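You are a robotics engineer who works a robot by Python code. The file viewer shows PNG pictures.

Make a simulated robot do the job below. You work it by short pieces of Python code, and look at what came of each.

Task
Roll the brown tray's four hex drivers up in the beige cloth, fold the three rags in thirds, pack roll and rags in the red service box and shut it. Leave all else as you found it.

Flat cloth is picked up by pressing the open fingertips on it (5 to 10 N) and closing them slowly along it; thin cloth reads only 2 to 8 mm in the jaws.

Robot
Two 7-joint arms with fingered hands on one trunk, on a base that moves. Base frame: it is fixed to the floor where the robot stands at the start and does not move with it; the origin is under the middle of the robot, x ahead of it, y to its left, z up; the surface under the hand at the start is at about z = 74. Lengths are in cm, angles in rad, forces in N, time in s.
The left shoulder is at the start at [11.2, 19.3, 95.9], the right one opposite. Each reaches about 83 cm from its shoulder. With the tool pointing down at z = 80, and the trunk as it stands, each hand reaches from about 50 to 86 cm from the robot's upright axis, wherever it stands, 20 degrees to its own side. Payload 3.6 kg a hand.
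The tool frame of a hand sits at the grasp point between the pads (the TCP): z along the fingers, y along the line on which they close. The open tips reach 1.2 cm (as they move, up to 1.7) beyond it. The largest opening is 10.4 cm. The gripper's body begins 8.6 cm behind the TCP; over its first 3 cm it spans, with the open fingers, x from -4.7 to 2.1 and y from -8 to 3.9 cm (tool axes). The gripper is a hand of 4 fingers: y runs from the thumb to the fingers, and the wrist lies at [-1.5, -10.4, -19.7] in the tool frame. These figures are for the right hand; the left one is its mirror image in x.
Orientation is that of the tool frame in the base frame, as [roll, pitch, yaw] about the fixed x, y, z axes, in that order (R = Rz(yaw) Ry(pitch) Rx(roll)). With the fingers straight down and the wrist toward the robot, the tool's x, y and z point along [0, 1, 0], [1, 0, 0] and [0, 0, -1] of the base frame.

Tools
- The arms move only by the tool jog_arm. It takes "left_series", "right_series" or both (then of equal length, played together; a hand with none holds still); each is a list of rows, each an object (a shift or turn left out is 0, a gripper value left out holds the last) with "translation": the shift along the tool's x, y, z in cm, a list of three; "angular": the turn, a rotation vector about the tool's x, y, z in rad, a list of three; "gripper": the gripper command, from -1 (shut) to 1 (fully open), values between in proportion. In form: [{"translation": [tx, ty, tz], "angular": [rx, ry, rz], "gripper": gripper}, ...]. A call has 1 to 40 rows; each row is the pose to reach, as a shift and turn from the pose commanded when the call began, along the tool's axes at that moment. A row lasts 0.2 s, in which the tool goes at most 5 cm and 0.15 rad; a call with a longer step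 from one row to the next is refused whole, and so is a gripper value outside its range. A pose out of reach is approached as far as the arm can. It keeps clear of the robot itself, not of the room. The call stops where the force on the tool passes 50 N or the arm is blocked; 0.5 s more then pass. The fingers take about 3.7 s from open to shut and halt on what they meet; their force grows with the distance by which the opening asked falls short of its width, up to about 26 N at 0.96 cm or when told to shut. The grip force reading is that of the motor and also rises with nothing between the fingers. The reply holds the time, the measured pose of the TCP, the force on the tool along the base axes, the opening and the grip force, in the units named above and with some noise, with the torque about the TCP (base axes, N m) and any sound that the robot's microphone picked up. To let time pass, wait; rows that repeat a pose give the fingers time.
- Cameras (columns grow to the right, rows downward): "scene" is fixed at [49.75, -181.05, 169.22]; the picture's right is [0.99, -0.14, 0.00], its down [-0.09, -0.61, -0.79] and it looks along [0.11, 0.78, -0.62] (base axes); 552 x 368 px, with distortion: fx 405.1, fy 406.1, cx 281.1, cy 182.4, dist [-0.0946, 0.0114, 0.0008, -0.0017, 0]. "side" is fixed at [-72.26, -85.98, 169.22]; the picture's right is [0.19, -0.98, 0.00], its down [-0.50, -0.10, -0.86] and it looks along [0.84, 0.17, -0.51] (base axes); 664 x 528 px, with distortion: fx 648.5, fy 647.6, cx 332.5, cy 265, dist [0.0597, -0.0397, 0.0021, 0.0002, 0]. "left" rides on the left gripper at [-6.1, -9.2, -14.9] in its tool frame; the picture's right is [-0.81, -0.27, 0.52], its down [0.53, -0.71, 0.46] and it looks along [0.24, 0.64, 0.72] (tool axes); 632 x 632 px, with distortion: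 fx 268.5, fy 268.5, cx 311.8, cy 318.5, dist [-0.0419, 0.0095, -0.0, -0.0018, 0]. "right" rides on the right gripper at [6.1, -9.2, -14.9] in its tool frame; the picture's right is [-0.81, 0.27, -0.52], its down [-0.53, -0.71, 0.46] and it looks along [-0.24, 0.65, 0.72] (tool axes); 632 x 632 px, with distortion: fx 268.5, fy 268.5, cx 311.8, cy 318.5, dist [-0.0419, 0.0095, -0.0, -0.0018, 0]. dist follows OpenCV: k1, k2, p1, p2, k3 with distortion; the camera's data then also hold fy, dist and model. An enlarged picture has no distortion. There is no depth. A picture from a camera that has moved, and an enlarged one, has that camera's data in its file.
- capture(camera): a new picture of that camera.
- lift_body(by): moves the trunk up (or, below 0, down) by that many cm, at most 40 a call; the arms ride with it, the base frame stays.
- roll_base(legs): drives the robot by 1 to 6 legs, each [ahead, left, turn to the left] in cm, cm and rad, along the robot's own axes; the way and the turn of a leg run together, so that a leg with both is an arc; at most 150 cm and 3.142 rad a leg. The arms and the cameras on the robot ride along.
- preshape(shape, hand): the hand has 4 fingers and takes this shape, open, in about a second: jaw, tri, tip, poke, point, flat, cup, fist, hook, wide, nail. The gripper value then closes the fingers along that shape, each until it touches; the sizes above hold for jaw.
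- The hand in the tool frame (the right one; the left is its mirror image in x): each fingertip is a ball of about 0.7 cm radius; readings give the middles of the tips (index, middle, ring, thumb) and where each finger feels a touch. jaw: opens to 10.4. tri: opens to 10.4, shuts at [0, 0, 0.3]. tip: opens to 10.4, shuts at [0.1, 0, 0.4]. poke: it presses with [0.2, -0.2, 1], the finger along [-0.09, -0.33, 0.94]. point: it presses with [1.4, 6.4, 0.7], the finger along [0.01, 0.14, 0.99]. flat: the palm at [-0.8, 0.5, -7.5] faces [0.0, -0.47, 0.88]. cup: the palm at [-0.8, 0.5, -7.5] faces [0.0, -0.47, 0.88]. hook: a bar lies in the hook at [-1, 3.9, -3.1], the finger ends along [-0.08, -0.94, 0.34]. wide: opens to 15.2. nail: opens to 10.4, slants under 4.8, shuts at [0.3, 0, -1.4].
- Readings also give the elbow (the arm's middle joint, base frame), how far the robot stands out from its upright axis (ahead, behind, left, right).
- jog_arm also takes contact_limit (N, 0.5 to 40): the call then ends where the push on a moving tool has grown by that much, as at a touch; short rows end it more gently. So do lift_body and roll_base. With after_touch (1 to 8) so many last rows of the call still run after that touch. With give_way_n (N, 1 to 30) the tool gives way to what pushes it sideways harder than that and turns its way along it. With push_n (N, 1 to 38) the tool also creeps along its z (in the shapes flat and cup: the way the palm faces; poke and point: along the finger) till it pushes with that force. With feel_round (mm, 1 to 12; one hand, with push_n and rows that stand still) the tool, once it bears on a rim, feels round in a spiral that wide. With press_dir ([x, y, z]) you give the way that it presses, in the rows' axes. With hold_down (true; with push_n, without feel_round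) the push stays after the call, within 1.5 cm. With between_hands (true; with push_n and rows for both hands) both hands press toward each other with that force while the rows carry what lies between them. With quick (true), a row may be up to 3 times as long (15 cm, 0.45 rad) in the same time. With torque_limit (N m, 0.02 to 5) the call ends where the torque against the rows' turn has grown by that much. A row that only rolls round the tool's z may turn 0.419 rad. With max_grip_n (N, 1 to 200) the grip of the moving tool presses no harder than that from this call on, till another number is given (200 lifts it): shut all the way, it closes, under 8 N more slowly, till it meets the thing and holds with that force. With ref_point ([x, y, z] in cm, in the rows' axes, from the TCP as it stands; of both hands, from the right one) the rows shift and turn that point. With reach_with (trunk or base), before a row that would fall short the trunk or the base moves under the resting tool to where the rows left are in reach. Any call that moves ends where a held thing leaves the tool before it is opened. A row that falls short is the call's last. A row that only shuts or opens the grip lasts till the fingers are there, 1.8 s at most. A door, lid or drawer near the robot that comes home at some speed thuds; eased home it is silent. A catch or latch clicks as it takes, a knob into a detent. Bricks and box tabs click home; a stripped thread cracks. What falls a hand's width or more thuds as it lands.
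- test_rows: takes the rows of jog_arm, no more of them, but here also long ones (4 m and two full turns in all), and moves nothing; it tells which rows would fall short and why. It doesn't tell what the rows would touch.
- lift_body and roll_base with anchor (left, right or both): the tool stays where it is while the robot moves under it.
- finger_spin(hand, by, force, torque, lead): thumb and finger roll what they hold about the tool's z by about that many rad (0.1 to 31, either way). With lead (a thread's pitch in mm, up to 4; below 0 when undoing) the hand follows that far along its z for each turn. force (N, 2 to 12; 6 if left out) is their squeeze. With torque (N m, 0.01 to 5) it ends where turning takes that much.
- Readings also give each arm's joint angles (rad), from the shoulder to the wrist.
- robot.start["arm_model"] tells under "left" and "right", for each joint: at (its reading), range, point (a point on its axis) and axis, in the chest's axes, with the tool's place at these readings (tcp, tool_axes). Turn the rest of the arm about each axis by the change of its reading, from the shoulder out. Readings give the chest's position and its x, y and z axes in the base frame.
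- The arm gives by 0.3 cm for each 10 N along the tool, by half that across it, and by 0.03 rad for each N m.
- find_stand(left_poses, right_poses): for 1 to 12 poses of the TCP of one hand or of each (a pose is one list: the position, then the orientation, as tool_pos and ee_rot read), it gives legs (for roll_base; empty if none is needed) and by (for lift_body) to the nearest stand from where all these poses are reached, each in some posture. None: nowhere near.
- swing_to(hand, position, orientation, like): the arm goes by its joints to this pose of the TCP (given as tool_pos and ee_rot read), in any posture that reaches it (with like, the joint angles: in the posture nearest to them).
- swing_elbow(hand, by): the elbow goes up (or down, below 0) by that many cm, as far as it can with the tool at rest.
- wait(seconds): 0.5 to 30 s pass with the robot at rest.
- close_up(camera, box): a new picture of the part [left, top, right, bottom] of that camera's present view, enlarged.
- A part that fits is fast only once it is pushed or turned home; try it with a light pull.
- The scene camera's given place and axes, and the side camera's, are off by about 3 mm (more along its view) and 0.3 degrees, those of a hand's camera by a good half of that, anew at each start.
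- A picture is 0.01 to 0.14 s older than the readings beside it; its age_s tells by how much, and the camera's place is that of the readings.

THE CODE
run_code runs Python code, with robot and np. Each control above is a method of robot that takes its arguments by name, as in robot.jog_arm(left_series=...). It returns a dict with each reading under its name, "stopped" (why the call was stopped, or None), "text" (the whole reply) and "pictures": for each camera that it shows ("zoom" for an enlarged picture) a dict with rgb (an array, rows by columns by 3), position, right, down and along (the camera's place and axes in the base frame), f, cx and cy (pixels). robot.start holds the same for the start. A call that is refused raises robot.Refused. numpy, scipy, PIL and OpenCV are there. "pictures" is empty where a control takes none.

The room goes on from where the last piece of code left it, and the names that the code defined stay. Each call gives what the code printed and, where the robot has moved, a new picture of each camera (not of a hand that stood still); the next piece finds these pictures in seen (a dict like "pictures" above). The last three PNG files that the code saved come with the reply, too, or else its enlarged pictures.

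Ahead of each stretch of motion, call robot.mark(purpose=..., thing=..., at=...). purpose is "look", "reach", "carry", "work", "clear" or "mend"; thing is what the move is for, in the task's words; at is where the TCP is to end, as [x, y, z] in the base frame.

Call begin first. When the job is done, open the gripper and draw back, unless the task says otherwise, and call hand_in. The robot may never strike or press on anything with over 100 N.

Request:
begin()

```text
The code runs in /workdir/runs/start0.
time: 0.0
left_tool_pos: [44.91, 29.32, 86.94]
left_ee_rot: [-3.142, -0.002, 1.571]
left_ft_force: [0.0, 0.0, 0.0]
left_wrist_torque: [0.0, 0.0, 0.0]
left_gripper_width: 10.38
left_finger_force: 0.1
left_shape: jaw
left_fingertips: [[-0.66, 5.79, 0.27], [1.1, 5.86, 0.41], [2.69, 6.06, -0.03], [0.06, -5.96, 0.27]]
left_joint angles: [1.346, 1.257, -0.065, 2.368, 1.302, -1.752, 0.782]
left_elbow: [19.4, 48.9, 89.8]
right_tool_pos: [41.84, -38.77, 93.05]
right_ee_rot: [-3.142, 0.0, 1.571]
right_ft_force: [0.0, 0.0, 0.0]
right_wrist_torque: [0.0, 0.0, 0.0]
right_gripper_width: 10.37
right_finger_force: 0.0
right_shape: jaw
right_fingertips: [[0.57, 5.86, 0.33], [-1.12, 5.88, 0.36], [-2.75, 5.96, -0.01], [-0.02, -5.91, 0.18]]
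right_joint angles: [1.707, 1.861, -0.503, 2.152, -1.408, 1.319, -2.702]
right_elbow: [6.1, -49.6, 102.1]
trunk travel left (down, up): [-18.9, 34.7]
robot x, y, heading: [-0.25, -0.26, -0.001]
stands out: [52.0, 30.0, 56.0, 57.0]
chest position: [9.63, 0.0, 97.2]
chest axes: [[0.7651, 0.0, -0.6439], [0.0, 1.0, 0.0], [0.6439, 0.0, 0.7651]]
at 0 s; pictures: scene, right, left, side
```

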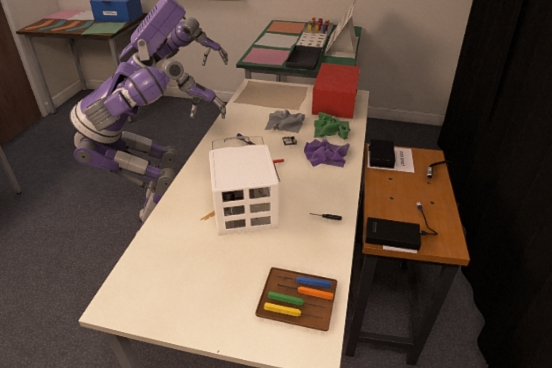

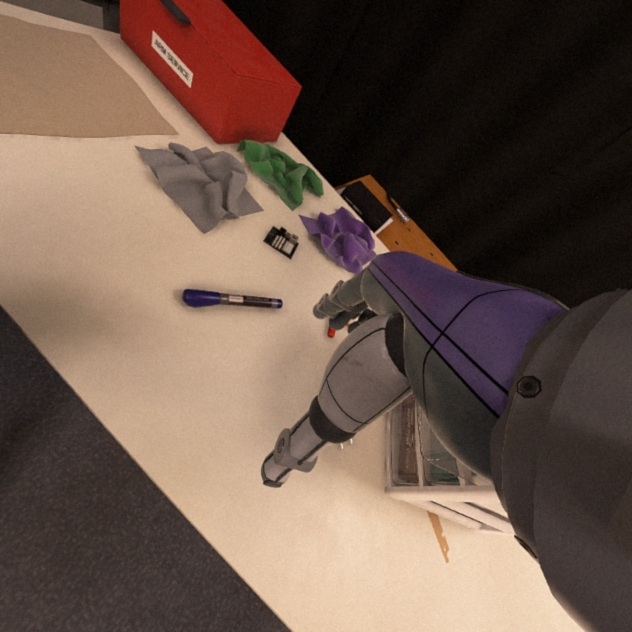

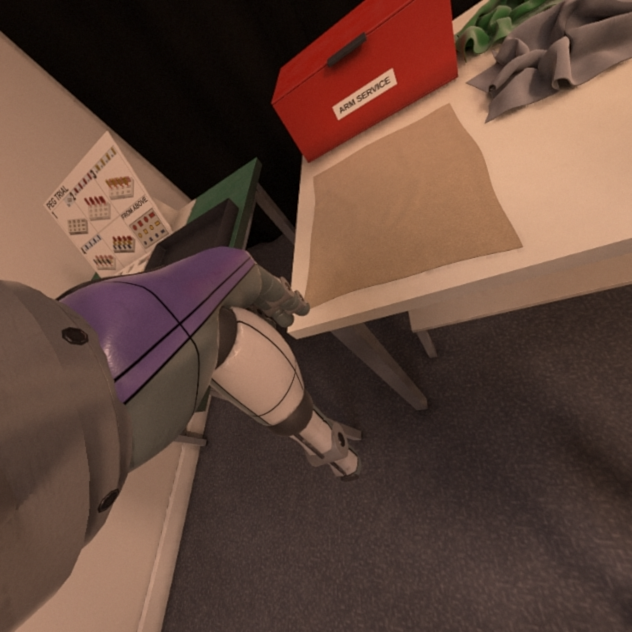

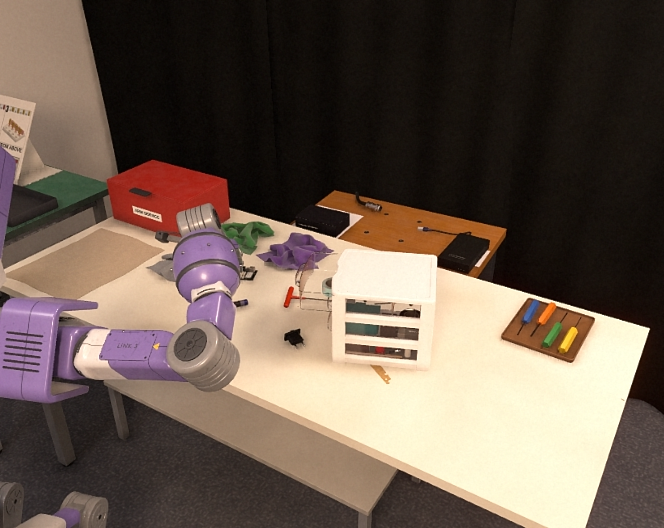

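```python
from PIL import Image
import cv2, json
print(robot.start.keys())
print({k:(v if k!='rgb' else v.shape) for k,v in robot.start['pictures']['scene'].items()})
print(robot.start['arm_model'])
Z={}
def zoom(cam,box,name):
    r=robot.close_up(camera=cam,box=box)
    p=r['pictures']['zoom']; Z[name]=p
    Image.fromarray(p['rgb']).save(name+'.png')
    return p
p=zoom('scene',[215,55,375,175],'z1')
print({k:(v if k!='rgb' else v.shape) for k,v in p.items()})
zoom('scene',[245,255,350,340],'z2')
zoom('side',[0,140,240,320],'z3')
```

```text
dict_keys(['stopped', 'text', 'time', 'left_tool_pos', 'left_ee_rot', 'left_ft_force', 'left_wrist_torque', 'left_gripper_width', 'left_finger_force', 'left_shape', 'left_fingertips', 'left_joint angles', 'left_elbow', 'right_tool_pos', 'right_ee_rot', 'right_ft_force', 'right_wrist_torque', 'right_gripper_width', 'right_finger_force', 'right_shape', 'right_fingertips', 'right_joint angles', 'right_elbow', 'trunk travel left (down, up)', 'robot x, y, heading', 'stands out', 'chest position', 'chest axes', 'pictures', 'arm_model'])
{'position': array([  49.75, -181.05,  169.22]), 'right': array([ 0.99  , -0.1412,  0.    ]), 'down': array([-0.0873, -0.6118, -0.7862]), 'along': array([ 0.111 ,  0.7783, -0.618 ]), 'f': 405.1, 'cx': 281.1, 'cy': 182.4, 'fy': 406.1, 'dist': array([-0.0946,  0.0114,  0.0008, -0.0017,  0.    ]), 'model': 'radial', 'age_s': 0.09, 'rgb': (368, 552, 3)}
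{'left': {'at': [1.34582, 1.25611, -0.06405, 2.36754, 1.30271, -1.75196, 0.78208], 'range': [[-1.15192, 2.96706], [-0.40143, 2.56563], [-2.56563, 2.56563], [0.03491, 2.51327], [-2.86234, 2.86234], [-2.00713, 2.00713], [-3.00197, 3.00197]], 'point': [[2.0, 12.46, 0.0], [2.0, 19.26, 0.0], [4.82, 28.16, -0.65], [12.24, 48.87, 0.64], [13.27, 44.37, 9.14], [12.9, 30.79, 23.23], [18.26, 30.79, 22.0]], 'axis': [[0.0, -1.0, 0.0], [0.2232, 0.0, 0.9748], [-0.3017, -0.9509, 0.0691], [0.9107, -0.3089, -0.2741], [0.0186, 0.6938, -0.7199], [-0.1566, -0.7091, -0.6875], [-0.9747, -0.0015, 0.2236]], 'slides': [False, False, False, False, False, False, False], 'tcp': [33.6, 29.32, 14.87], 'tool_axes': [[-0.0014, 1.0, 0.0008], [0.7651, 0.0005, 0.6439], [0.6439, 0.0015, -0.7651]]}, 'right': {'at': [1.70658, 1.8607, -0.50178, 2.15269, -1.409, 1.31929, -2.70194], 'range': [[-1.15192, 2.96706], [-0.40143, 2.56563], [-2.56563, 2.56563], [0.03491, 2.51327], [-2.86234, 2.86234], [-2.00713, 2.00713], [-3.00197, 3.00197]], 'point': [[2.0, -12.46, 0.0], [2.0, -19.26, 0.0], [-0.65, -28.23, -0.36], [-5.85, -49.56, 1.51], [-1.96, -48.32, 10.27], [6.62, -40.26, 25.92], [11.98, -40.26, 24.69]], 'axis': [[0.0, -1.0, 0.0], [0.1354, 0.0, -0.9908], [-0.2832, -0.9583, -0.0387], [-0.8975, 0.2506, 0.3628], [0.438, 0.4118, 0.7991], [-0.0943, 0.9051, -0.4147], [0.9749, -0.0005, -0.2227]], 'slides': [False, False, False, False, False, False, False], 'tcp': [27.31, -38.77, 17.57], 'tool_axes': [[0.0005, 1.0, 0.0002], [0.7646, -0.0006, 0.6446], [0.6446, -0.0002, -0.7646]]}}
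{'position': array([  49.75, -181.05,  169.22]), 'right': array([ 0.99  , -0.1412,  0.    ]), 'down': array([-0.0873, -0.6118, -0.7862]), 'along': array([ 0.111 ,  0.7783, -0.618 ]), 'f': 1238.1, 'cx': 232.0, 'cy': 394.7, 'age_s': 0.09, 'rgb': (372, 552, 3)}
at 0 s; pictures: z1.png, z2.png, z3.png
```

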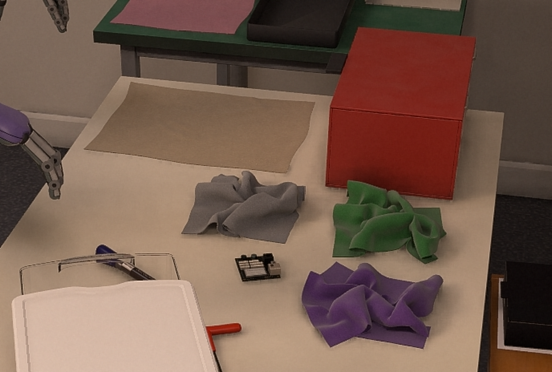

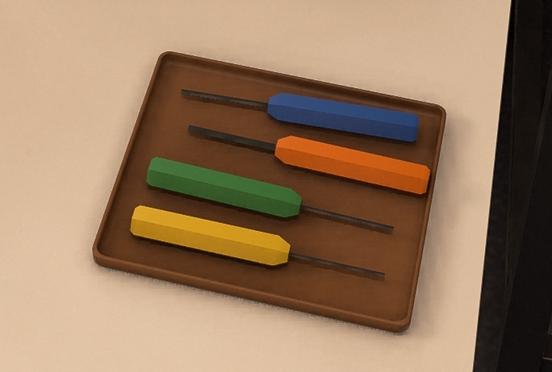

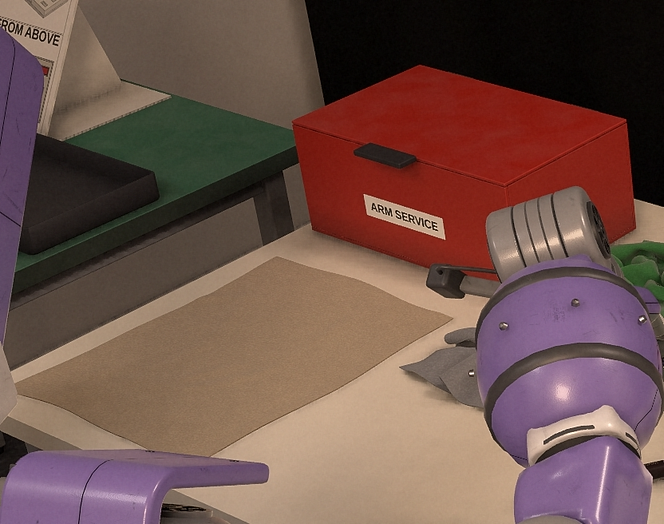

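```python
from scipy.spatial.transform import Rotation as Rot
np.set_printoptions(precision=2,suppress=True,linewidth=160)
def Kd(p):
    K=np.array([[p['f'],0,p['cx']],[0,p.get('fy',p['f']),p['cy']],[0,0,1.]])
    d=np.array(p.get('dist',np.zeros(5)),float)
    return K,d
def ray(p,uv):
    K,d=Kd(p)
    n=cv2.undistortPointsIter(np.array([[uv]],float),K,d,None,None,(cv2.TERM_CRITERIA_COUNT|cv2.TERM_CRITERIA_EPS,50,1e-9))[0,0]
    v=n[0]*np.array(p['right'])+n[1]*np.array(p['down'])+np.array(p['along'])
    return np.array(p['position'],float),v/np.linalg.norm(v)
def onz(p,uv,z=74):
    o,v=ray(p,uv); return o+v*(z-o[2])/v[2]
def tri(*obs):
    A=np.zeros((3,3));b=np.zeros(3);rs=[]
    for p,uv in obs:
        o,v=ray(p,uv);M=np.eye(3)-np.outer(v,v);A+=M;b+=M@o;rs.append((o,M))
    x=np.linalg.solve(A,b)
    return x,np.array([np.linalg.norm(M@(x-o)) for o,M in rs])
def proj(p,X):
    X=np.atleast_2d(np.array(X,float))-p['position']
    x=X@np.array(p['right']);y=X@np.array(p['down']);z=X@np.array(p['along'])
    K,d=Kd(p)
    zz=np.where(z>1e-3,z,1e-3)
    a=x/zz;b=y/zz;r2=a*a+b*b
    k=1+d[0]*r2+d[1]*r2**2+d[4]*r2**3
    u=a*k+2*d[2]*a*b+d[3]*(r2+2*a*a);v=b*k+d[2]*(r2+2*b*b)+2*d[3]*a*b
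    o=np.stack([K[0,0]*u+K[0,2],K[1,1]*v+K[1,2]],1)
    o[(z<=1e-3)|(r2>6)]=-1e4
    return o
def ortho(p,x0,x1,y0,y1,z=74,s=10,grid=5,gain=1.0):
    # up = +x, left = +y
    xs=x1-(np.arange(int((x1-x0)*s))+.5)/s; ys=y1-(np.arange(int((y1-y0)*s))+.5)/s
    X,Y=np.meshgrid(xs,ys,indexing='ij')
    uv=proj(p,np.stack([X.ravel(),Y.ravel(),np.full(X.size,z)],1)).astype(np.float32)
    im=cv2.remap(p['rgb'],uv[:,0].reshape(X.shape),uv[:,1].reshape(X.shape),cv2.INTER_CUBIC)
    im=np.clip(im*gain,0,255).astype(np.uint8)
    if grid:
        ov=im.copy()
        for x in np.arange(np.ceil(x0/grid)*grid,x1,grid):
            r=int((x1-x)*s);cv2.line(ov,(0,r),(im.shape[1],r),(0,255,255),1)
        for y in np.arange(np.ceil(y0/grid)*grid,y1,grid):
            c=int((y1-y)*s);cv2.line(ov,(c,0),(c,im.shape[0]),(0,255,255),1)
        im=cv2.addWeighted(ov,.25,im,.75,0)
        for x in np.arange(np.ceil(x0/grid)*grid,x1,grid):
            cv2.putText(im,'%g'%x,(2,int((x1-x)*s)-2),0,.4,(0,255,255),1)
        for y in np.arange(np.ceil(y0/grid)*grid,y1,grid):
            cv2.putText(im,'%g'%y,(int((y1-y)*s)+2,12),0,.4,(0,255,255),1)
    return im
def save(im,n): Image.fromarray(im).save(n+'.png')
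S0=robot.start['pictures']
save(ortho(S0['scene'],25,115,-135,55,s=6,grid=10),'o1')
save(ortho(S0['side'],25,115,-135,55,s=6,grid=10),'o2')
save(np.hstack([ortho(S0['left'],30,110,-35,50,s=8),ortho(S0['right'],30,110,-35,50,s=8)]),'o3')
```

```text
at 0 s; pictures: o1.png, o2.png, o3.png
```

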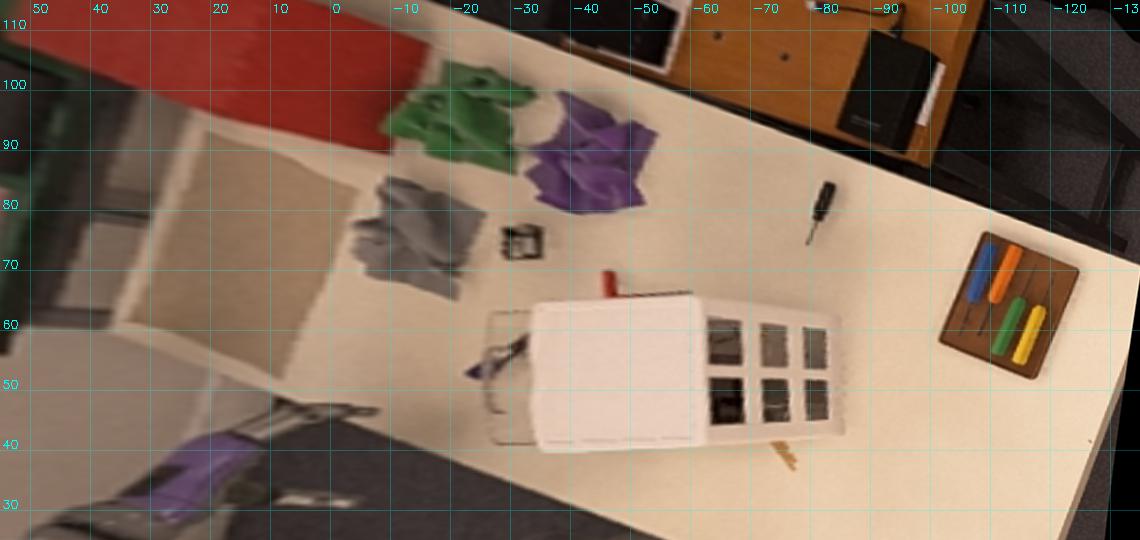

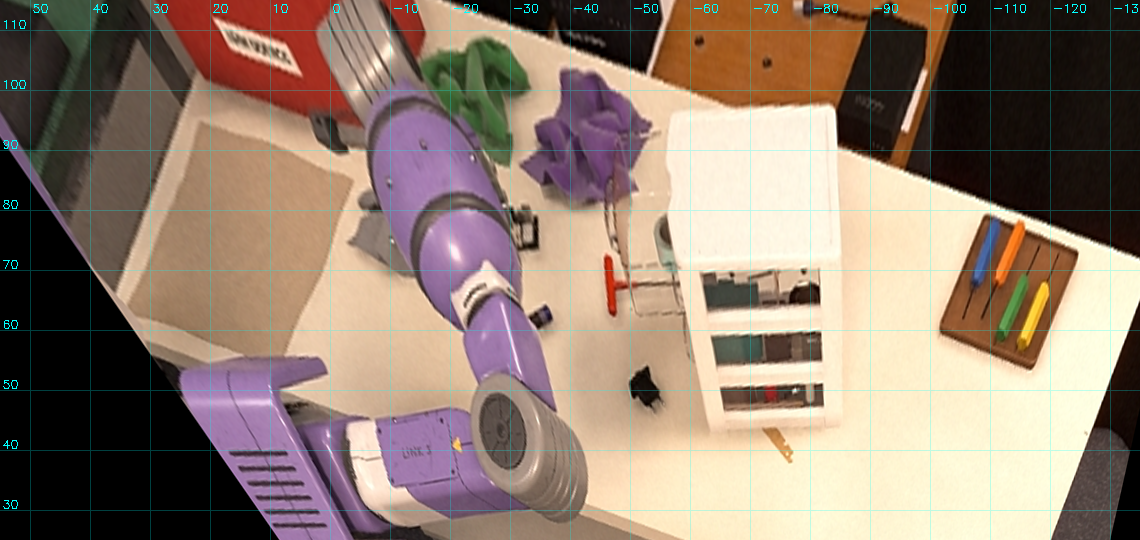

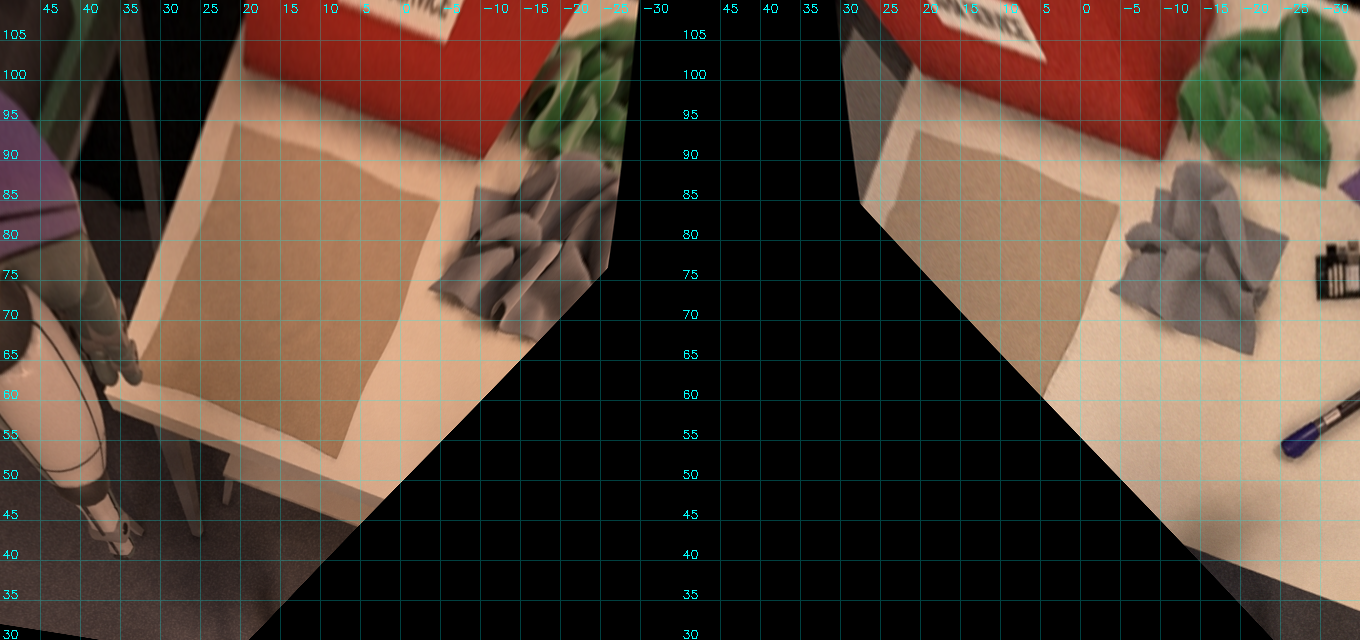

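```python
zoom('right',[125,110,385,290],'z4')
zoom('left',[260,0,480,180],'z5')
zoom('scene',[258,98,358,172],'z6')
```

```text
at 0 s; pictures: z4.png, z5.png, z6.png
```

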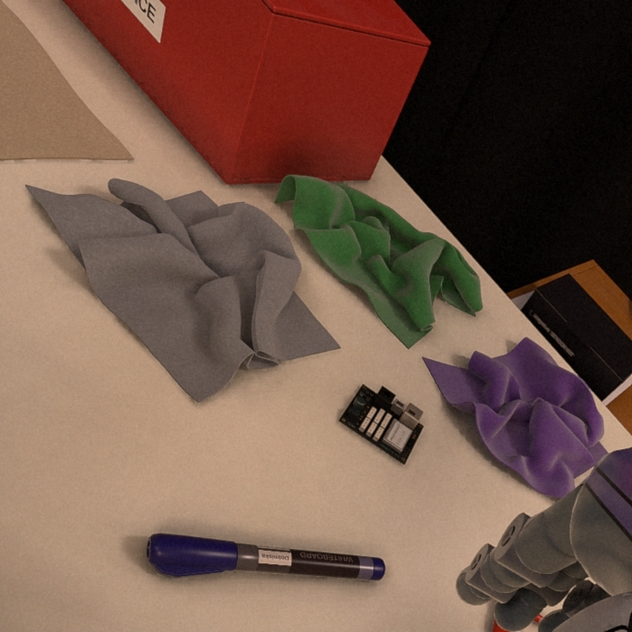

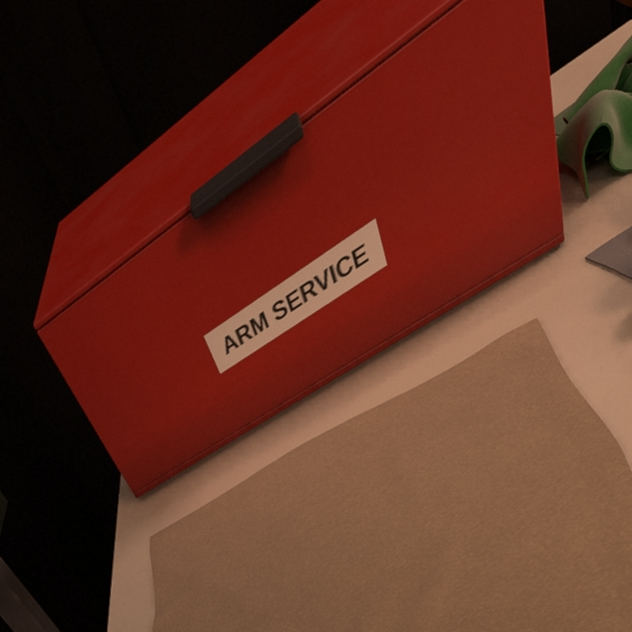

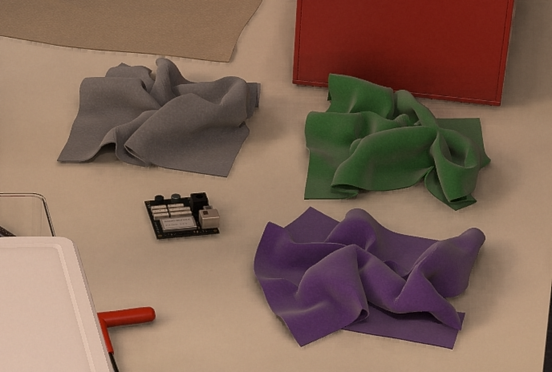

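```python
zoom('side',[490,285,610,375],'z7')
zoom('side',[215,205,450,395],'z8')
zoom('side',[95,150,240,260],'z9')
```

```text
at 0 s; pictures: z7.png, z8.png, z9.png
```

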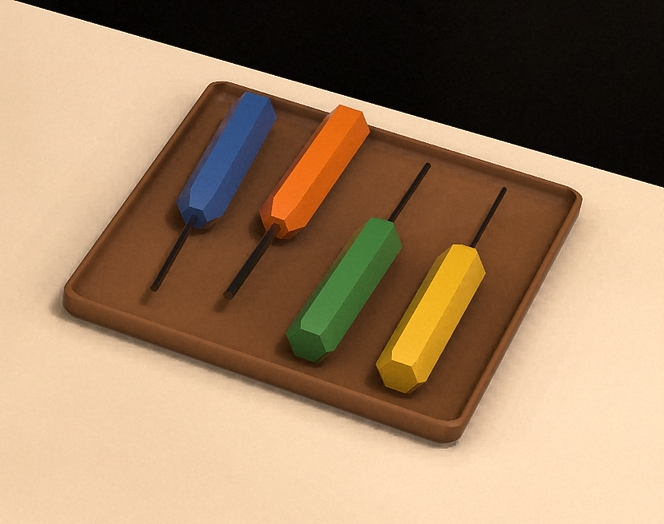

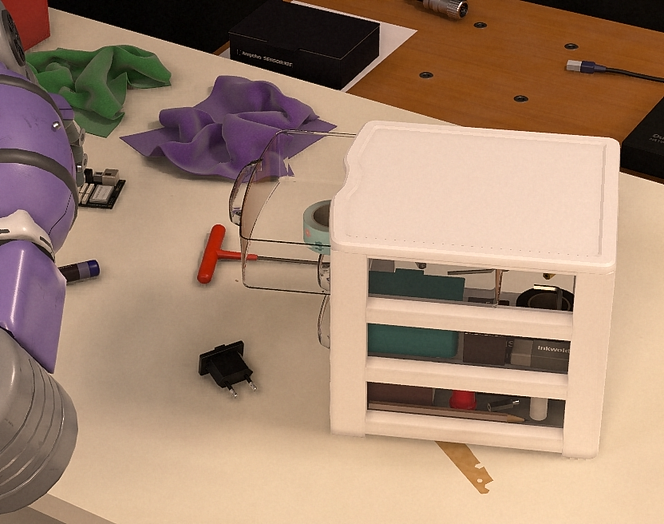

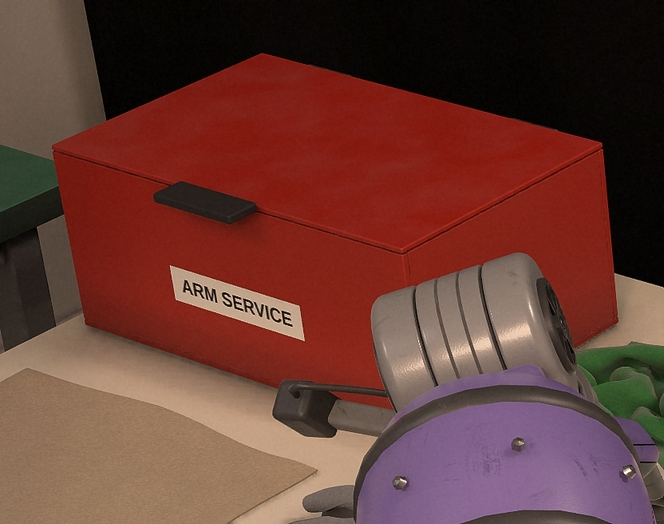

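```python
z=Z
print('cloth far-right',tri((z['z1'],(315,101)),(z['z3'],(454,318)),(z['z4'],(133,158)),(z['z5'],(538,319))))
print('cloth far-left',tri((z['z1'],(131,82)),(z['z3'],(277,257)),(z['z5'],(150,538))))
print('cloth near-left',tri((z['z1'],(85,149)),(z['z3'],(14,383))))
print('cloth near-right',tri((z['z1'],(289,172)),(S0['left'],(522,246))))
print('box FR bot',tri((z['z1'],(326,185)),(z['z4'],(226,183)),(z['z5'],(564,241))))
print('box FL bot',tri((z['z9'],(86,324)),(z['z5'],(137,497))))
print('box FL top',tri((z['z9'],(53,146)),(z['z5'],(34,324)),(z['z1'],(358,28))))
print('box FR top',tri((z['z9'],(405,248)),(z['z4'],(272,7)),(z['z1'],(331,106))))
print('box BR top',tri((z['z9'],(602,143)),(z['z4'],(431,42)),(z['z1'],(465,116))))
print('box BL top',tri((z['z9'],(262,53)),(z['z5'],(60,220)),(z['z1'],(476,37))))
print('box BR bot',tri((z['z9'],(618,322)),(z['z4'],(371,179)),(z['z1'],(453,199))))
print('tab FL',tri((z['z9'],(154,195)),(z['z5'],(192,208))))
print('tab FR',tri((z['z9'],(229,216)),(z['z5'],(302,124))))
print('tab BR',tri((z['z9'],(257,204)),(z['z5'],(298,113))))
print('tray',tri((z['z2'],(163,52)),(z['z7'],(66,288))),tri((z['z2'],(445,105)),(z['z7'],(214,82))),tri((z['z2'],(408,322)),(z['z7'],(582,192))),tri((z['z2'],(94,254)),(z['z7'],(457,430))))
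for n,a,b in [('blue tip',(181,93),(154,289)),('orange tip',(189,130),(229,295)),('green tip',(393,230),(428,165)),('yellow tip',(384,276),(504,189)),
 ('blue neck',(268,104),(196,220)),('or neck',(276,148),(277,229)),('green end',(149,172),(310,347)),('yel end',(132,220),(399,377))]:
    print(n,tri((z['z2'],a),(z['z7'],b)))
print('table corner',tri((S0['scene'],(79,323)),(S0['side'],(600,560)))) 
print('table far-right corner',onz(S0['side'],(648,328)),'near-left',onz(S0['left'],(289,332)),onz(S0['scene'],(79,323)), onz(z['z1'],(121,76)),onz(z['z1'],(504,112)))
```

```text
cloth far-right (array([84.99, -3.81, 76.88]), array([8.72, 2.7 , 3.15, 2.95]))
cloth far-left (array([66.69, 13.97, 85.45]), array([6.72, 8.91, 7.96]))
cloth near-left (array([53.69, 23.12, 73.92]), array([6.98, 6.98]))
cloth near-right (array([73.97,  0.3 , 64.23]), array([13.14, 13.14]))
box FR bot (array([ 89.31, -10.17,  74.18]), array([0.16, 0.15, 0.13]))
box FL bot (array([99.89, 19.64, 74.77]), array([0.12, 0.12]))
box FL top (array([100.2 ,  19.59,  87.93]), array([0.37, 0.1 , 0.44]))
box FR top (array([ 89.37, -10.13,  87.84]), array([0.4 , 0.12, 0.28]))
box BR top (array([108.2 , -16.98,  87.95]), array([0.35, 0.29, 0.07]))
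box BL top (array([118.86,  12.66,  88.  ]), array([0.47, 0.17, 0.4 ]))
box BR bot (array([107.89, -17.17,  74.36]), array([0.47, 0.25, 0.31]))
tab FL (array([93.31,  8.91, 88.42]), array([0.15, 0.15]))
tab FR (array([91.  ,  2.56, 88.4 ]), array([0.24, 0.24]))
tab BR (array([93.34,  1.71, 88.31]), array([0.21, 0.21]))
tray (array([  58.39, -101.97,   75.35]), array([0.6, 0.6])) (array([  76.68, -109.15,   75.06]), array([0.46, 0.46])) (array([  70.42, -124.7 ,   75.21]), array([0.51, 0.51])) (array([  52.12, -117.31,   75.11]), array([0.5, 0.5]))
blue tip (array([  59.16, -105.67,   75.29]), array([0.58, 0.58]))
orange tip (array([  59.3 , -108.8 ,   75.31]), array([0.6, 0.6]))
green tip (array([  71.03, -118.22,   75.28]), array([0.62, 0.62]))
yellow tip (array([  69.74, -121.35,   75.27]), array([0.62, 0.62]))
blue neck (array([  64.77, -107.63,   75.36]), array([0.44, 0.44]))
or neck (array([  64.74, -111.13,   75.31]), array([0.52, 0.52]))
green end (array([  56.24, -111.85,   75.36]), array([0.54, 0.54]))
yel end (array([  54.77, -115.3 ,   75.4 ]), array([0.57, 0.57]))
table corner (array([   3.46, -114.8 ,   73.58]), array([1.06, 1.06]))
table far-right corner [  70.93 -136.84   74.  ] near-left [60.69 36.62 74.  ] [   4.18 -114.11   74.  ] [59.99 36.24 74.  ] [125.41  11.56  74.  ]
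at 0 s; pictures: none, as the robot has not moved
```

```python
def zoomg(cam,box,name,g=0.6):
    p=zoom(cam,box,name); save((255*(p['rgb']/255.)**g).astype(np.uint8),name); return p
zoomg('scene',[40,0,280,240],'z10')
zoomg('side',[0,300,420,528],'z11')
zoomg('left',[250,230,632,500],'z12')
```

```text
at 0 s; pictures: z10.png, z11.png, z12.png
```

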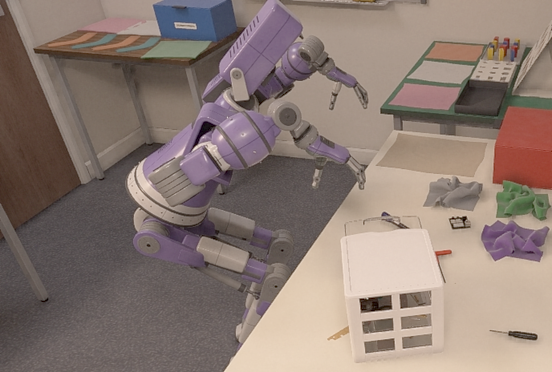

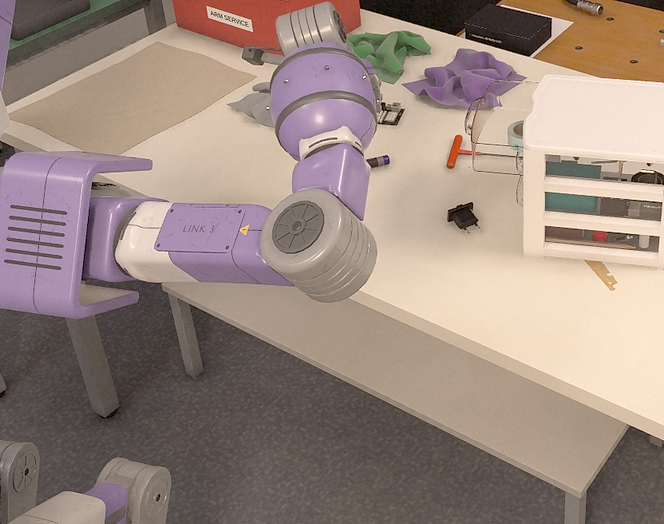

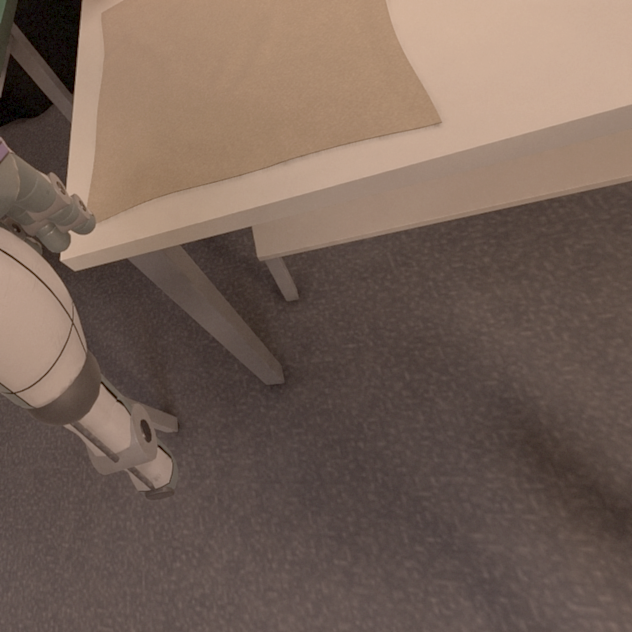

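```python
print('knees',tri((z['z10'],(277,277)),(z['z11'],(153,492))),tri((z['z10'],(284,243)),(z['z11'],(30,468))))
print('shelf corner',tri((z['z11'],(162,288)),(z['z12'],(258,258))),'leg foot',tri((z['z11'],(104,415)),(z['z12'],(274,382))))
TH=-0.355
EU=np.array([np.cos(TH),np.sin(TH),0]);EV=np.array([-np.sin(TH),np.cos(TH),0]);EZ=np.array([0,0,1.])
RT=np.stack([EU,EV,EZ],1)
def W(p): return np.array(p,float)@RT.T
def T(p): return np.array(p,float)@RT
ZT=74.3
def orthoT(p,u0,u1,v0,v1,z=None,s=10,grid=5,gain=1.0,g=1.0):
    q=dict(p)
    for k in('position','right','down','along'): q[k]=T(p[k])
    im=ortho(q,u0,u1,v0,v1,ZT if z is None else z,s,grid,gain)
    return (255*(im/255.)**g).astype(np.uint8)
def triT(*o):
    x,e=tri(*o);return T(x),e
def onT(p,uv,z=None): return T(onz(p,uv,ZT if z is None else z))
print('cloth FR',triT((z['z1'],(289,172)),(z['z3'],(454,318)),(z['z4'],(133,158)),(z['z5'],(538,319))))
print('cloth FL',triT((z['z1'],(315,101)),(z['z3'],(277,257)),(z['z5'],(150,538))))
print('cloth NL',triT((z['z1'],(131,82)),(z['z3'],(14,383)),(z['z12'],(88,224))))
print('cloth NR',triT((z['z1'],(85,149)),(z['z12'],(441,123))))
print('table corner',triT((z['z1'],(121,76)),(z['z12'],(60,258))))
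save(np.vstack([orthoT(S0['scene'],35,120,-110,60,s=7,grid=10),orthoT(S0['side'],35,120,-110,60,s=7,grid=10)]),'o1')
save(np.hstack([orthoT(z['z2'],86,114,-100,-70,z=75.4,s=22,grid=2),orthoT(z['z7'],86,114,-100,-70,z=75.4,s=22,grid=2)]),'o2')
```

```text
knees (array([ 15.25, -14.33,  45.75]), array([0.63, 0.63])) (array([16.06,  5.89, 45.58]), array([0.9, 0.9]))
shelf corner (array([77.  , 20.4 , 25.06]), array([0.17, 0.17])) leg foot (array([62.79, 31.46, -0.11]), array([0.25, 0.25]))
cloth FR (array([80.59, 24.76, 74.12]), array([0.13, 0.37, 0.17, 0.09]))
cloth FL (array([80.49, 51.92, 74.25]), array([0.26, 0.21, 0.06]))
cloth NL (array([46.74, 51.9 , 74.85]), array([0.5 , 0.48, 0.31]))
cloth NR (array([46.16, 25.68, 74.04]), array([0.26, 0.26]))
table corner (array([43.85, 55.12, 74.28]), array([0.43, 0.43]))
at 0 s; pictures: o1.png, o2.png
```

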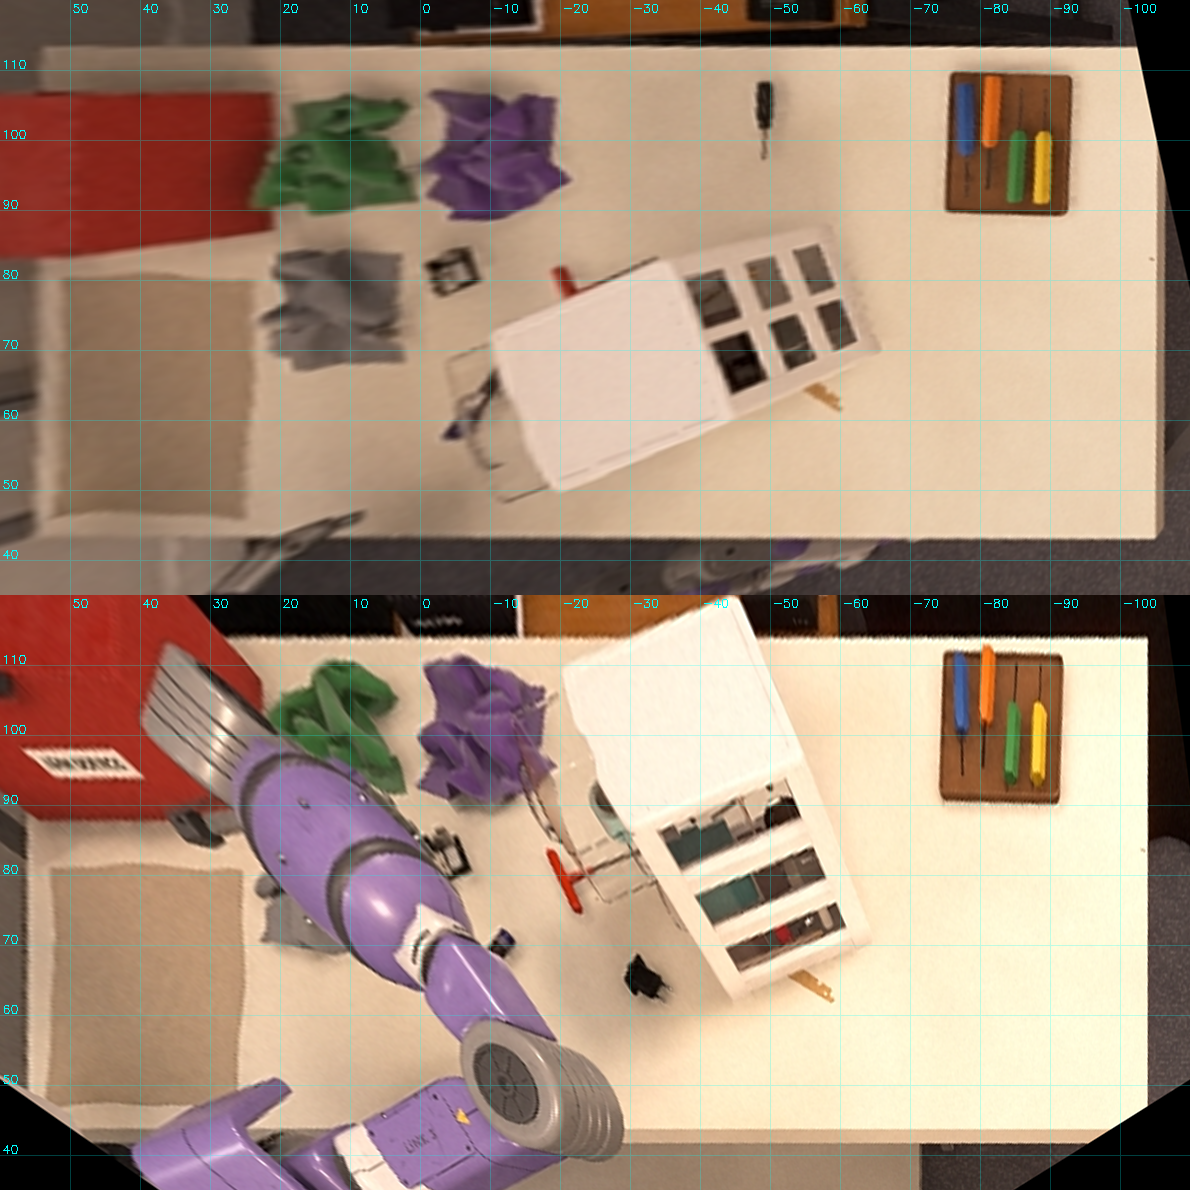

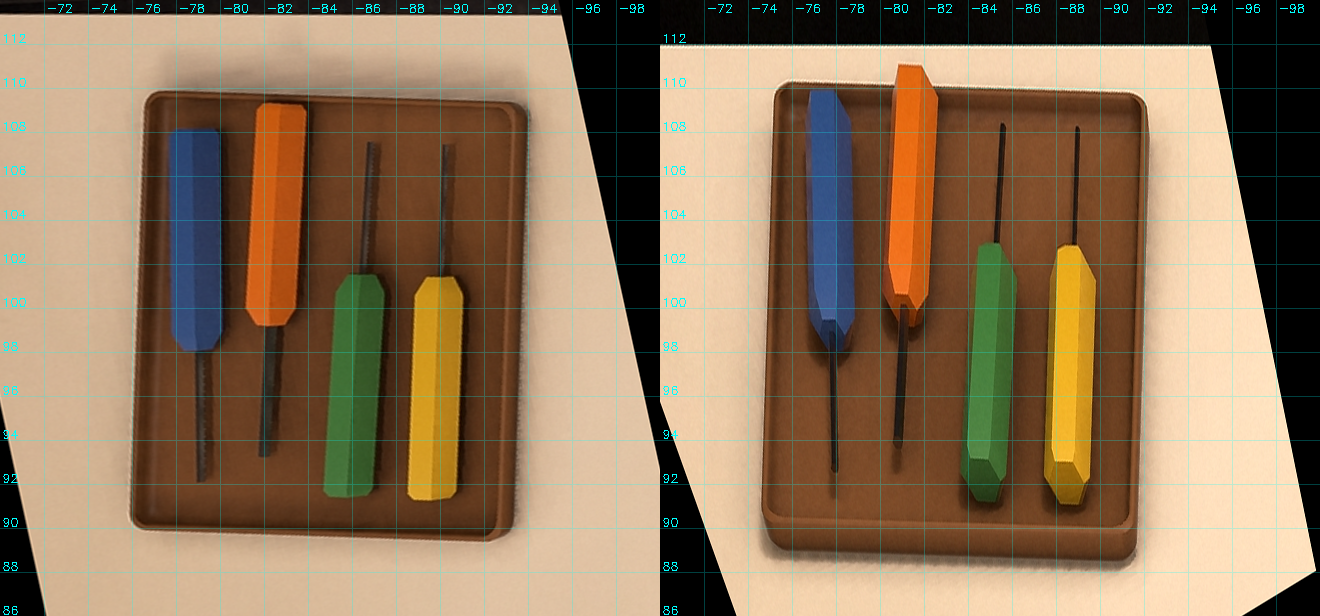

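```python
from scipy.optimize import least_squares
AM=robot.start['arm_model']
def fk_chest(h,q):
    m=AM[h];R=np.eye(3);t=np.zeros(3);pts=[]
    for i in range(7):
        p=np.array(m['point'][i]);a=np.array(m['axis'][i]);a=a/np.linalg.norm(a)
        pts.append(R@p+t)
        Ri=Rot.from_rotvec(a*(q[i]-m['at'][i])).as_matrix()
        t=t+R@(p-Ri@p);R=R@Ri
    return R@np.array(m['tcp'])+t,R@np.array(m['tool_axes']).T,np.array(pts)
def chest(r): return np.array(r['chest position']),np.array(r['chest axes']).T
def fk(h,q,C):
    p,R,pts=fk_chest(h,q);return C[0]+C[1]@p,C[1]@R,pts@C[1].T+C[0]
def ik(h,p,R,C,q0,w=0.3):
    rg=np.array(AM[h]['range']);q0=np.clip(q0,rg[:,0]+1e-3,rg[:,1]-1e-3)
    def f(q):
        a,B,_=fk(h,q,C);return np.r_[a-p,30*Rot.from_matrix(B@R.T).as_rotvec(),w*(q-q0)]
    s=least_squares(f,q0,bounds=(rg[:,0],rg[:,1]),max_nfev=60)
    return s.x,np.linalg.norm(s.fun[:3]),np.linalg.norm(s.fun[3:6])/30
last=robot.start
C0=chest(last)
for h in('left','right'):
    p,R,pts=fk(h,last[h+'_joint angles'],C0);print(p,R,pts,sep='\n')
R0=np.array([[0,1,0],[1,0,0],[0,0,-1.]])
def OR(yaw=0,pitch=0,roll=0):
    # table-frame tool orientation; yaw deg about up; pitch>0: fingers' z tips toward tool +y; roll about tool y
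    return RT@Rot.from_euler('z',yaw,degrees=True).as_matrix()@R0@Rot.from_euler('x',-pitch,degrees=True).as_matrix()@Rot.from_euler('y',roll,degrees=True).as_matrix()
def pose6(pT,R): return list(map(float,W(pT)))+list(map(float,Rot.from_matrix(R).as_euler('xyz')))
print('drawer top',[triT((S0['scene'],a),(S0['side'],b)) for a,b in [((212,192),(435,301)),((279,183),(437,256)),((209,151),(331,290)),((266,145),(345,249))]])
print(robot.find_stand(left_poses=[pose6([103,-78,76],OR(-90))],right_poses=[]))
print(robot.find_stand(right_poses=[pose6([97,-89,76],OR(90)),pose6([103,-82,76],OR(90))],left_poses=[]))
print(robot.find_stand(left_poses=[pose6([50,48,75],OR(0)),pose6([76,48,75],OR(0))],right_poses=[pose6([50,30,75],OR(0)),pose6([76,30,75],OR(0))]))
```

```text
[44.91 29.34 86.93]
[[-0.  1. -0.]
 [ 1.  0.  0.]
 [ 0. -0. -1.]]
[[ 11.16  12.46  95.91]
 [ 11.16  19.26  95.91]
 [ 12.89  28.16  93.61]
 [ 19.39  48.88  89.83]
 [ 25.66  44.37  95.66]
 [ 34.45  30.78 106.66]
 [ 37.76  30.79 102.27]]
[ 41.83 -38.78  93.04]
[[ 0.  1.  0.]
 [ 1. -0.  0.]
 [ 0.  0. -1.]]
[[ 11.16 -12.46  95.91]
 [ 11.16 -19.26  95.91]
 [  8.9  -28.23  97.34]
 [  6.12 -49.56 102.12]
 [ 14.74 -48.33 106.31]
 [ 31.39 -40.29 112.76]
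 [ 34.7  -40.29 108.36]]
drawer top [(array([ 69.92, -65.51,  92.98]), array([0.67, 0.67])), (array([ 88.46, -57.65,  92.89]), array([0.22, 0.22])), (array([ 61.51, -45.14,  93.31]), array([0.82, 0.82])), (array([ 79.52, -37.81,  93.07]), array([0.41, 0.41]))]
{'stopped': None, 'text': 'legs: [[7.5, -75.0, 0.0], [0.0, 0.0, -1.047]]\nby: 0.0', 'legs': [[7.5, -75.0, 0.0], [0.0, 0.0, -1.047]], 'by': 0.0, 'pictures': {}}
{'stopped': None, 'text': 'legs: [[7.5, -75.0, 0.0], [0.0, 0.0, 0.262]]\nby: 0.0', 'legs': [[7.5, -75.0, 0.0], [0.0, 0.0, 0.262]], 'by': 0.0, 'pictures': {}}
{'stopped': None, 'text': 'legs: [[22.5, 0.0, 0.0]]\nby: 0.0', 'legs': [[22.5, 0.0, 0.0]], 'by': 0.0, 'pictures': {}}
at 0 s; pictures: scene, side
```

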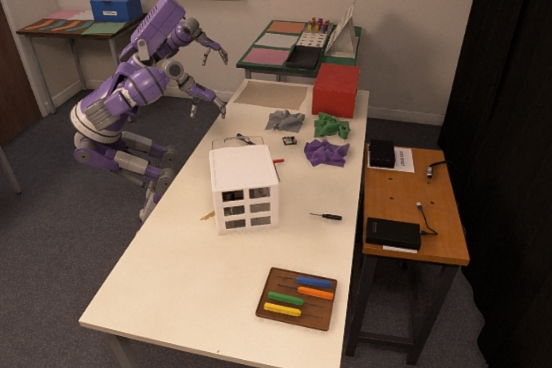

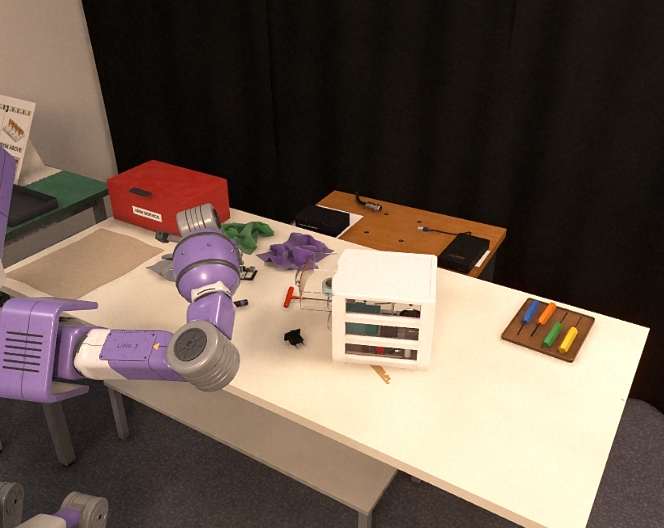

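```python
from scipy.interpolate import PchipInterpolator
HS=('left','right')
def cur(h,r=None):
    r=r or last
    return T(r[h+'_tool_pos']),Rot.from_euler('xyz',r[h+'_ee_rot']).as_matrix()
def ypr(R):
    M=RT.T@R@R0.T   # = Rz(yaw) Ry(-pitch) Rx(roll)
    a=Rot.from_matrix(M).as_euler('ZYX',degrees=True);return np.array([a[0],-a[1],a[2]])
def base(r=None):
    b=(r or last)['robot x, y, heading'];p=T([b[0],b[1],0]);return np.array([p[0],p[1],np.degrees(b[2]-TH)])
def rep(r=None,hs=HS):
    r=r or last
    print('t',r['time'],'stopped:',r['stopped'],'| base',base(r),'chest z',r['chest position'][2])
    for h in hs:
        p,R=cur(h,r)
        print(' ',h[0],p,'ypr',ypr(R).round(1),'w',r[h+'_gripper_width'],'gf',r[h+'_finger_force'],'F',T(r[h+'_ft_force']),'elb',T(r[h+'_elbow']).round(0),'q',np.array(r[h+'_joint angles']))
    ex=[l for l in r['text'].split('\n') if not any(l.startswith(k) for k in('time','left_tool','right_tool','left_ee','right_ee','left_ft_force:','right_ft_force:','left_wrist','right_wrist','left_grip','right_grip','left_finger_f','right_finger_f','left_shape','right_shape','left_fingertips','right_fingertips','left_joint','right_joint','left_elbow','right_elbow','trunk','robot x','stands','chest'))]
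    if ex: print('  >',ex)
def do(r,show=True):
    global last
    last={**last,**r}
    if show: rep(last)
    return r
def mark(p,t,at): robot.mark(purpose=p,thing=t,at=[float(x) for x in W(at)])
def legs_to(pts,b=None):
    b=base() if b is None else np.array(b,float);L=[]
    for p in pts:
        d=np.array(p[:2])-b[:2];h=np.radians(b[2]);dt=np.radians(p[2]-b[2])
        # arc leg: chord = sinc * R(dt/2) * (ahead,left)
        hh=h+dt/2;k=1/np.sinc(dt/2/np.pi)
        L.append([float(k*(d[0]*np.cos(hh)+d[1]*np.sin(hh))),float(k*(-d[0]*np.sin(hh)+d[1]*np.cos(hh))),float(dt)]);b=np.array(p,float)
    return L
def gcmd(w): return float(np.clip(w/10.4*2-1,-1,1))
print(ypr(OR(20,10,5)),base());rep()
save(np.hstack([orthoT(S0['scene'],-120,200,-170,140,z=0,s=2,grid=20,g=.6),orthoT(S0['side'],-120,200,-170,140,z=0,s=2,grid=20,g=.6)]),'o1')
# stand check at the table's end
def chest_at(b,C=None):
    # chest pose for base b (table frame), from present chest relative to present base
    c,Rc=chest(last) if C is None else C;b0=base()
    Rz=Rot.from_euler('z',b[2]-b0[2],degrees=True).as_matrix()
    return W([b[0],b[1],0])+Rz@(c-W([b0[0],b0[1],0])),Rz@Rc
for b in [(62,-140,60),(70,-142,70),(80,-145,80),(95,-148,90)]:
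    C=chest_at(b)
    for h,p in(('left',[97,-89,75.3]),('left',[97,-85.6,75.3]),('right',[103,-78,75.3]),('right',[104,-82,75.3])):
        q,e,er=ik(h,W(p),OR(90),C,np.array(last[h+'_joint angles']));print(b,h,q,round(e,2),round(er,3),T(fk(h,q,C)[2][3]))
```

```text
[20. 10.  5.] [-0.14 -0.33 20.28]
t 0.0 stopped: None | base [-0.14 -0.33 20.28] chest z 97.2
  l [31.92 43.1  86.94] ypr [20.4  0.   0.1] w 10.38 gf 0.1 F [0. 0. 0.] elb [ 1. 53. 90.] q [ 1.35  1.26 -0.07  2.37  1.3  -1.75  0.78]
  r [ 52.71 -21.81  93.05] ypr [20.4  0.  -0. ] w 10.37 gf 0.0 F [0. 0. 0.] elb [ 23. -44. 102.] q [ 1.71  1.86 -0.5   2.15 -1.41  1.32 -2.7 ]
(62, -140, 60) left [ 1.85 -0.04 -1.04  1.42  0.32 -2.01  1.44] 0.01 0.0 [ 68.55 -97.13  84.68]
(62, -140, 60) left [ 1.88 -0.02 -1.02  1.33  0.32 -1.93  1.38] 0.01 0.0 [ 68.2  -96.54  85.39]
(62, -140, 60) right [ 2.07  0.32 -1.17  1.04 -2.    1.11 -3.  ] 0.02 0.0 [ 105.37 -117.09   90.86]
(62, -140, 60) right [ 1.99  0.45 -1.1   1.27 -2.05  1.18 -2.94] 0.01 0.0 [ 108.16 -120.65   89.06]
(70, -142, 70) left [ 1.82 -0.04 -1.07  1.54  0.34 -1.99  1.37] 0.01 0.0 [ 68.83 -98.97  83.77]
(70, -142, 70) left [ 1.85 -0.03 -1.04  1.43  0.34 -1.91  1.31] 0.01 0.0 [ 68.63 -98.52  84.53]
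(70, -142, 70) right [ 1.98  0.48 -1.1   1.32 -2.16  1.22 -2.74] 0.01 0.0 [ 112.71 -115.53   88.93]
(70, -142, 70) right [ 1.92  0.61 -1.06  1.53 -2.16  1.27 -2.68] 0.01 0.0 [ 115.36 -118.73   87.98]
(80, -145, 80) left [ 1.79  0.02 -1.05  1.65  0.37 -1.94  1.25] 0.01 0.0 [  69.43 -102.7    82.86]
(80, -145, 80) left [ 1.82  0.02 -1.03  1.52  0.37 -1.85  1.18] 0.01 0.0 [  69.6  -102.35   83.71]
(80, -145, 80) right [ 1.95  0.54 -1.09  1.45 -2.27  1.31 -2.51] 0.01 0.0 [ 118.89 -112.67   88.39]
(80, -145, 80) right [ 1.89  0.65 -1.05  1.66 -2.27  1.36 -2.45] 0.01 0.0 [ 121.61 -115.29   87.5 ]
(95, -148, 90) left [ 1.74  0.2  -0.97  1.79  0.45 -1.83  1.04] 0.01 0.0 [  71.64 -108.96   81.66]
(95, -148, 90) left [ 1.78  0.17 -0.95  1.64  0.45 -1.75  0.97] 0.01 0.0 [  72.44 -108.4    82.61]
(95, -148, 90) right [ 1.98  0.44 -1.14  1.44 -2.38  1.41 -2.27] 0.01 0.0 [ 124.79 -108.07   88.62]
(95, -148, 90) right [ 1.92  0.53 -1.11  1.65 -2.39  1.49 -2.19] 0.01 0.0 [ 127.59 -109.6    87.56]
at 0 s; pictures: o1.png
```

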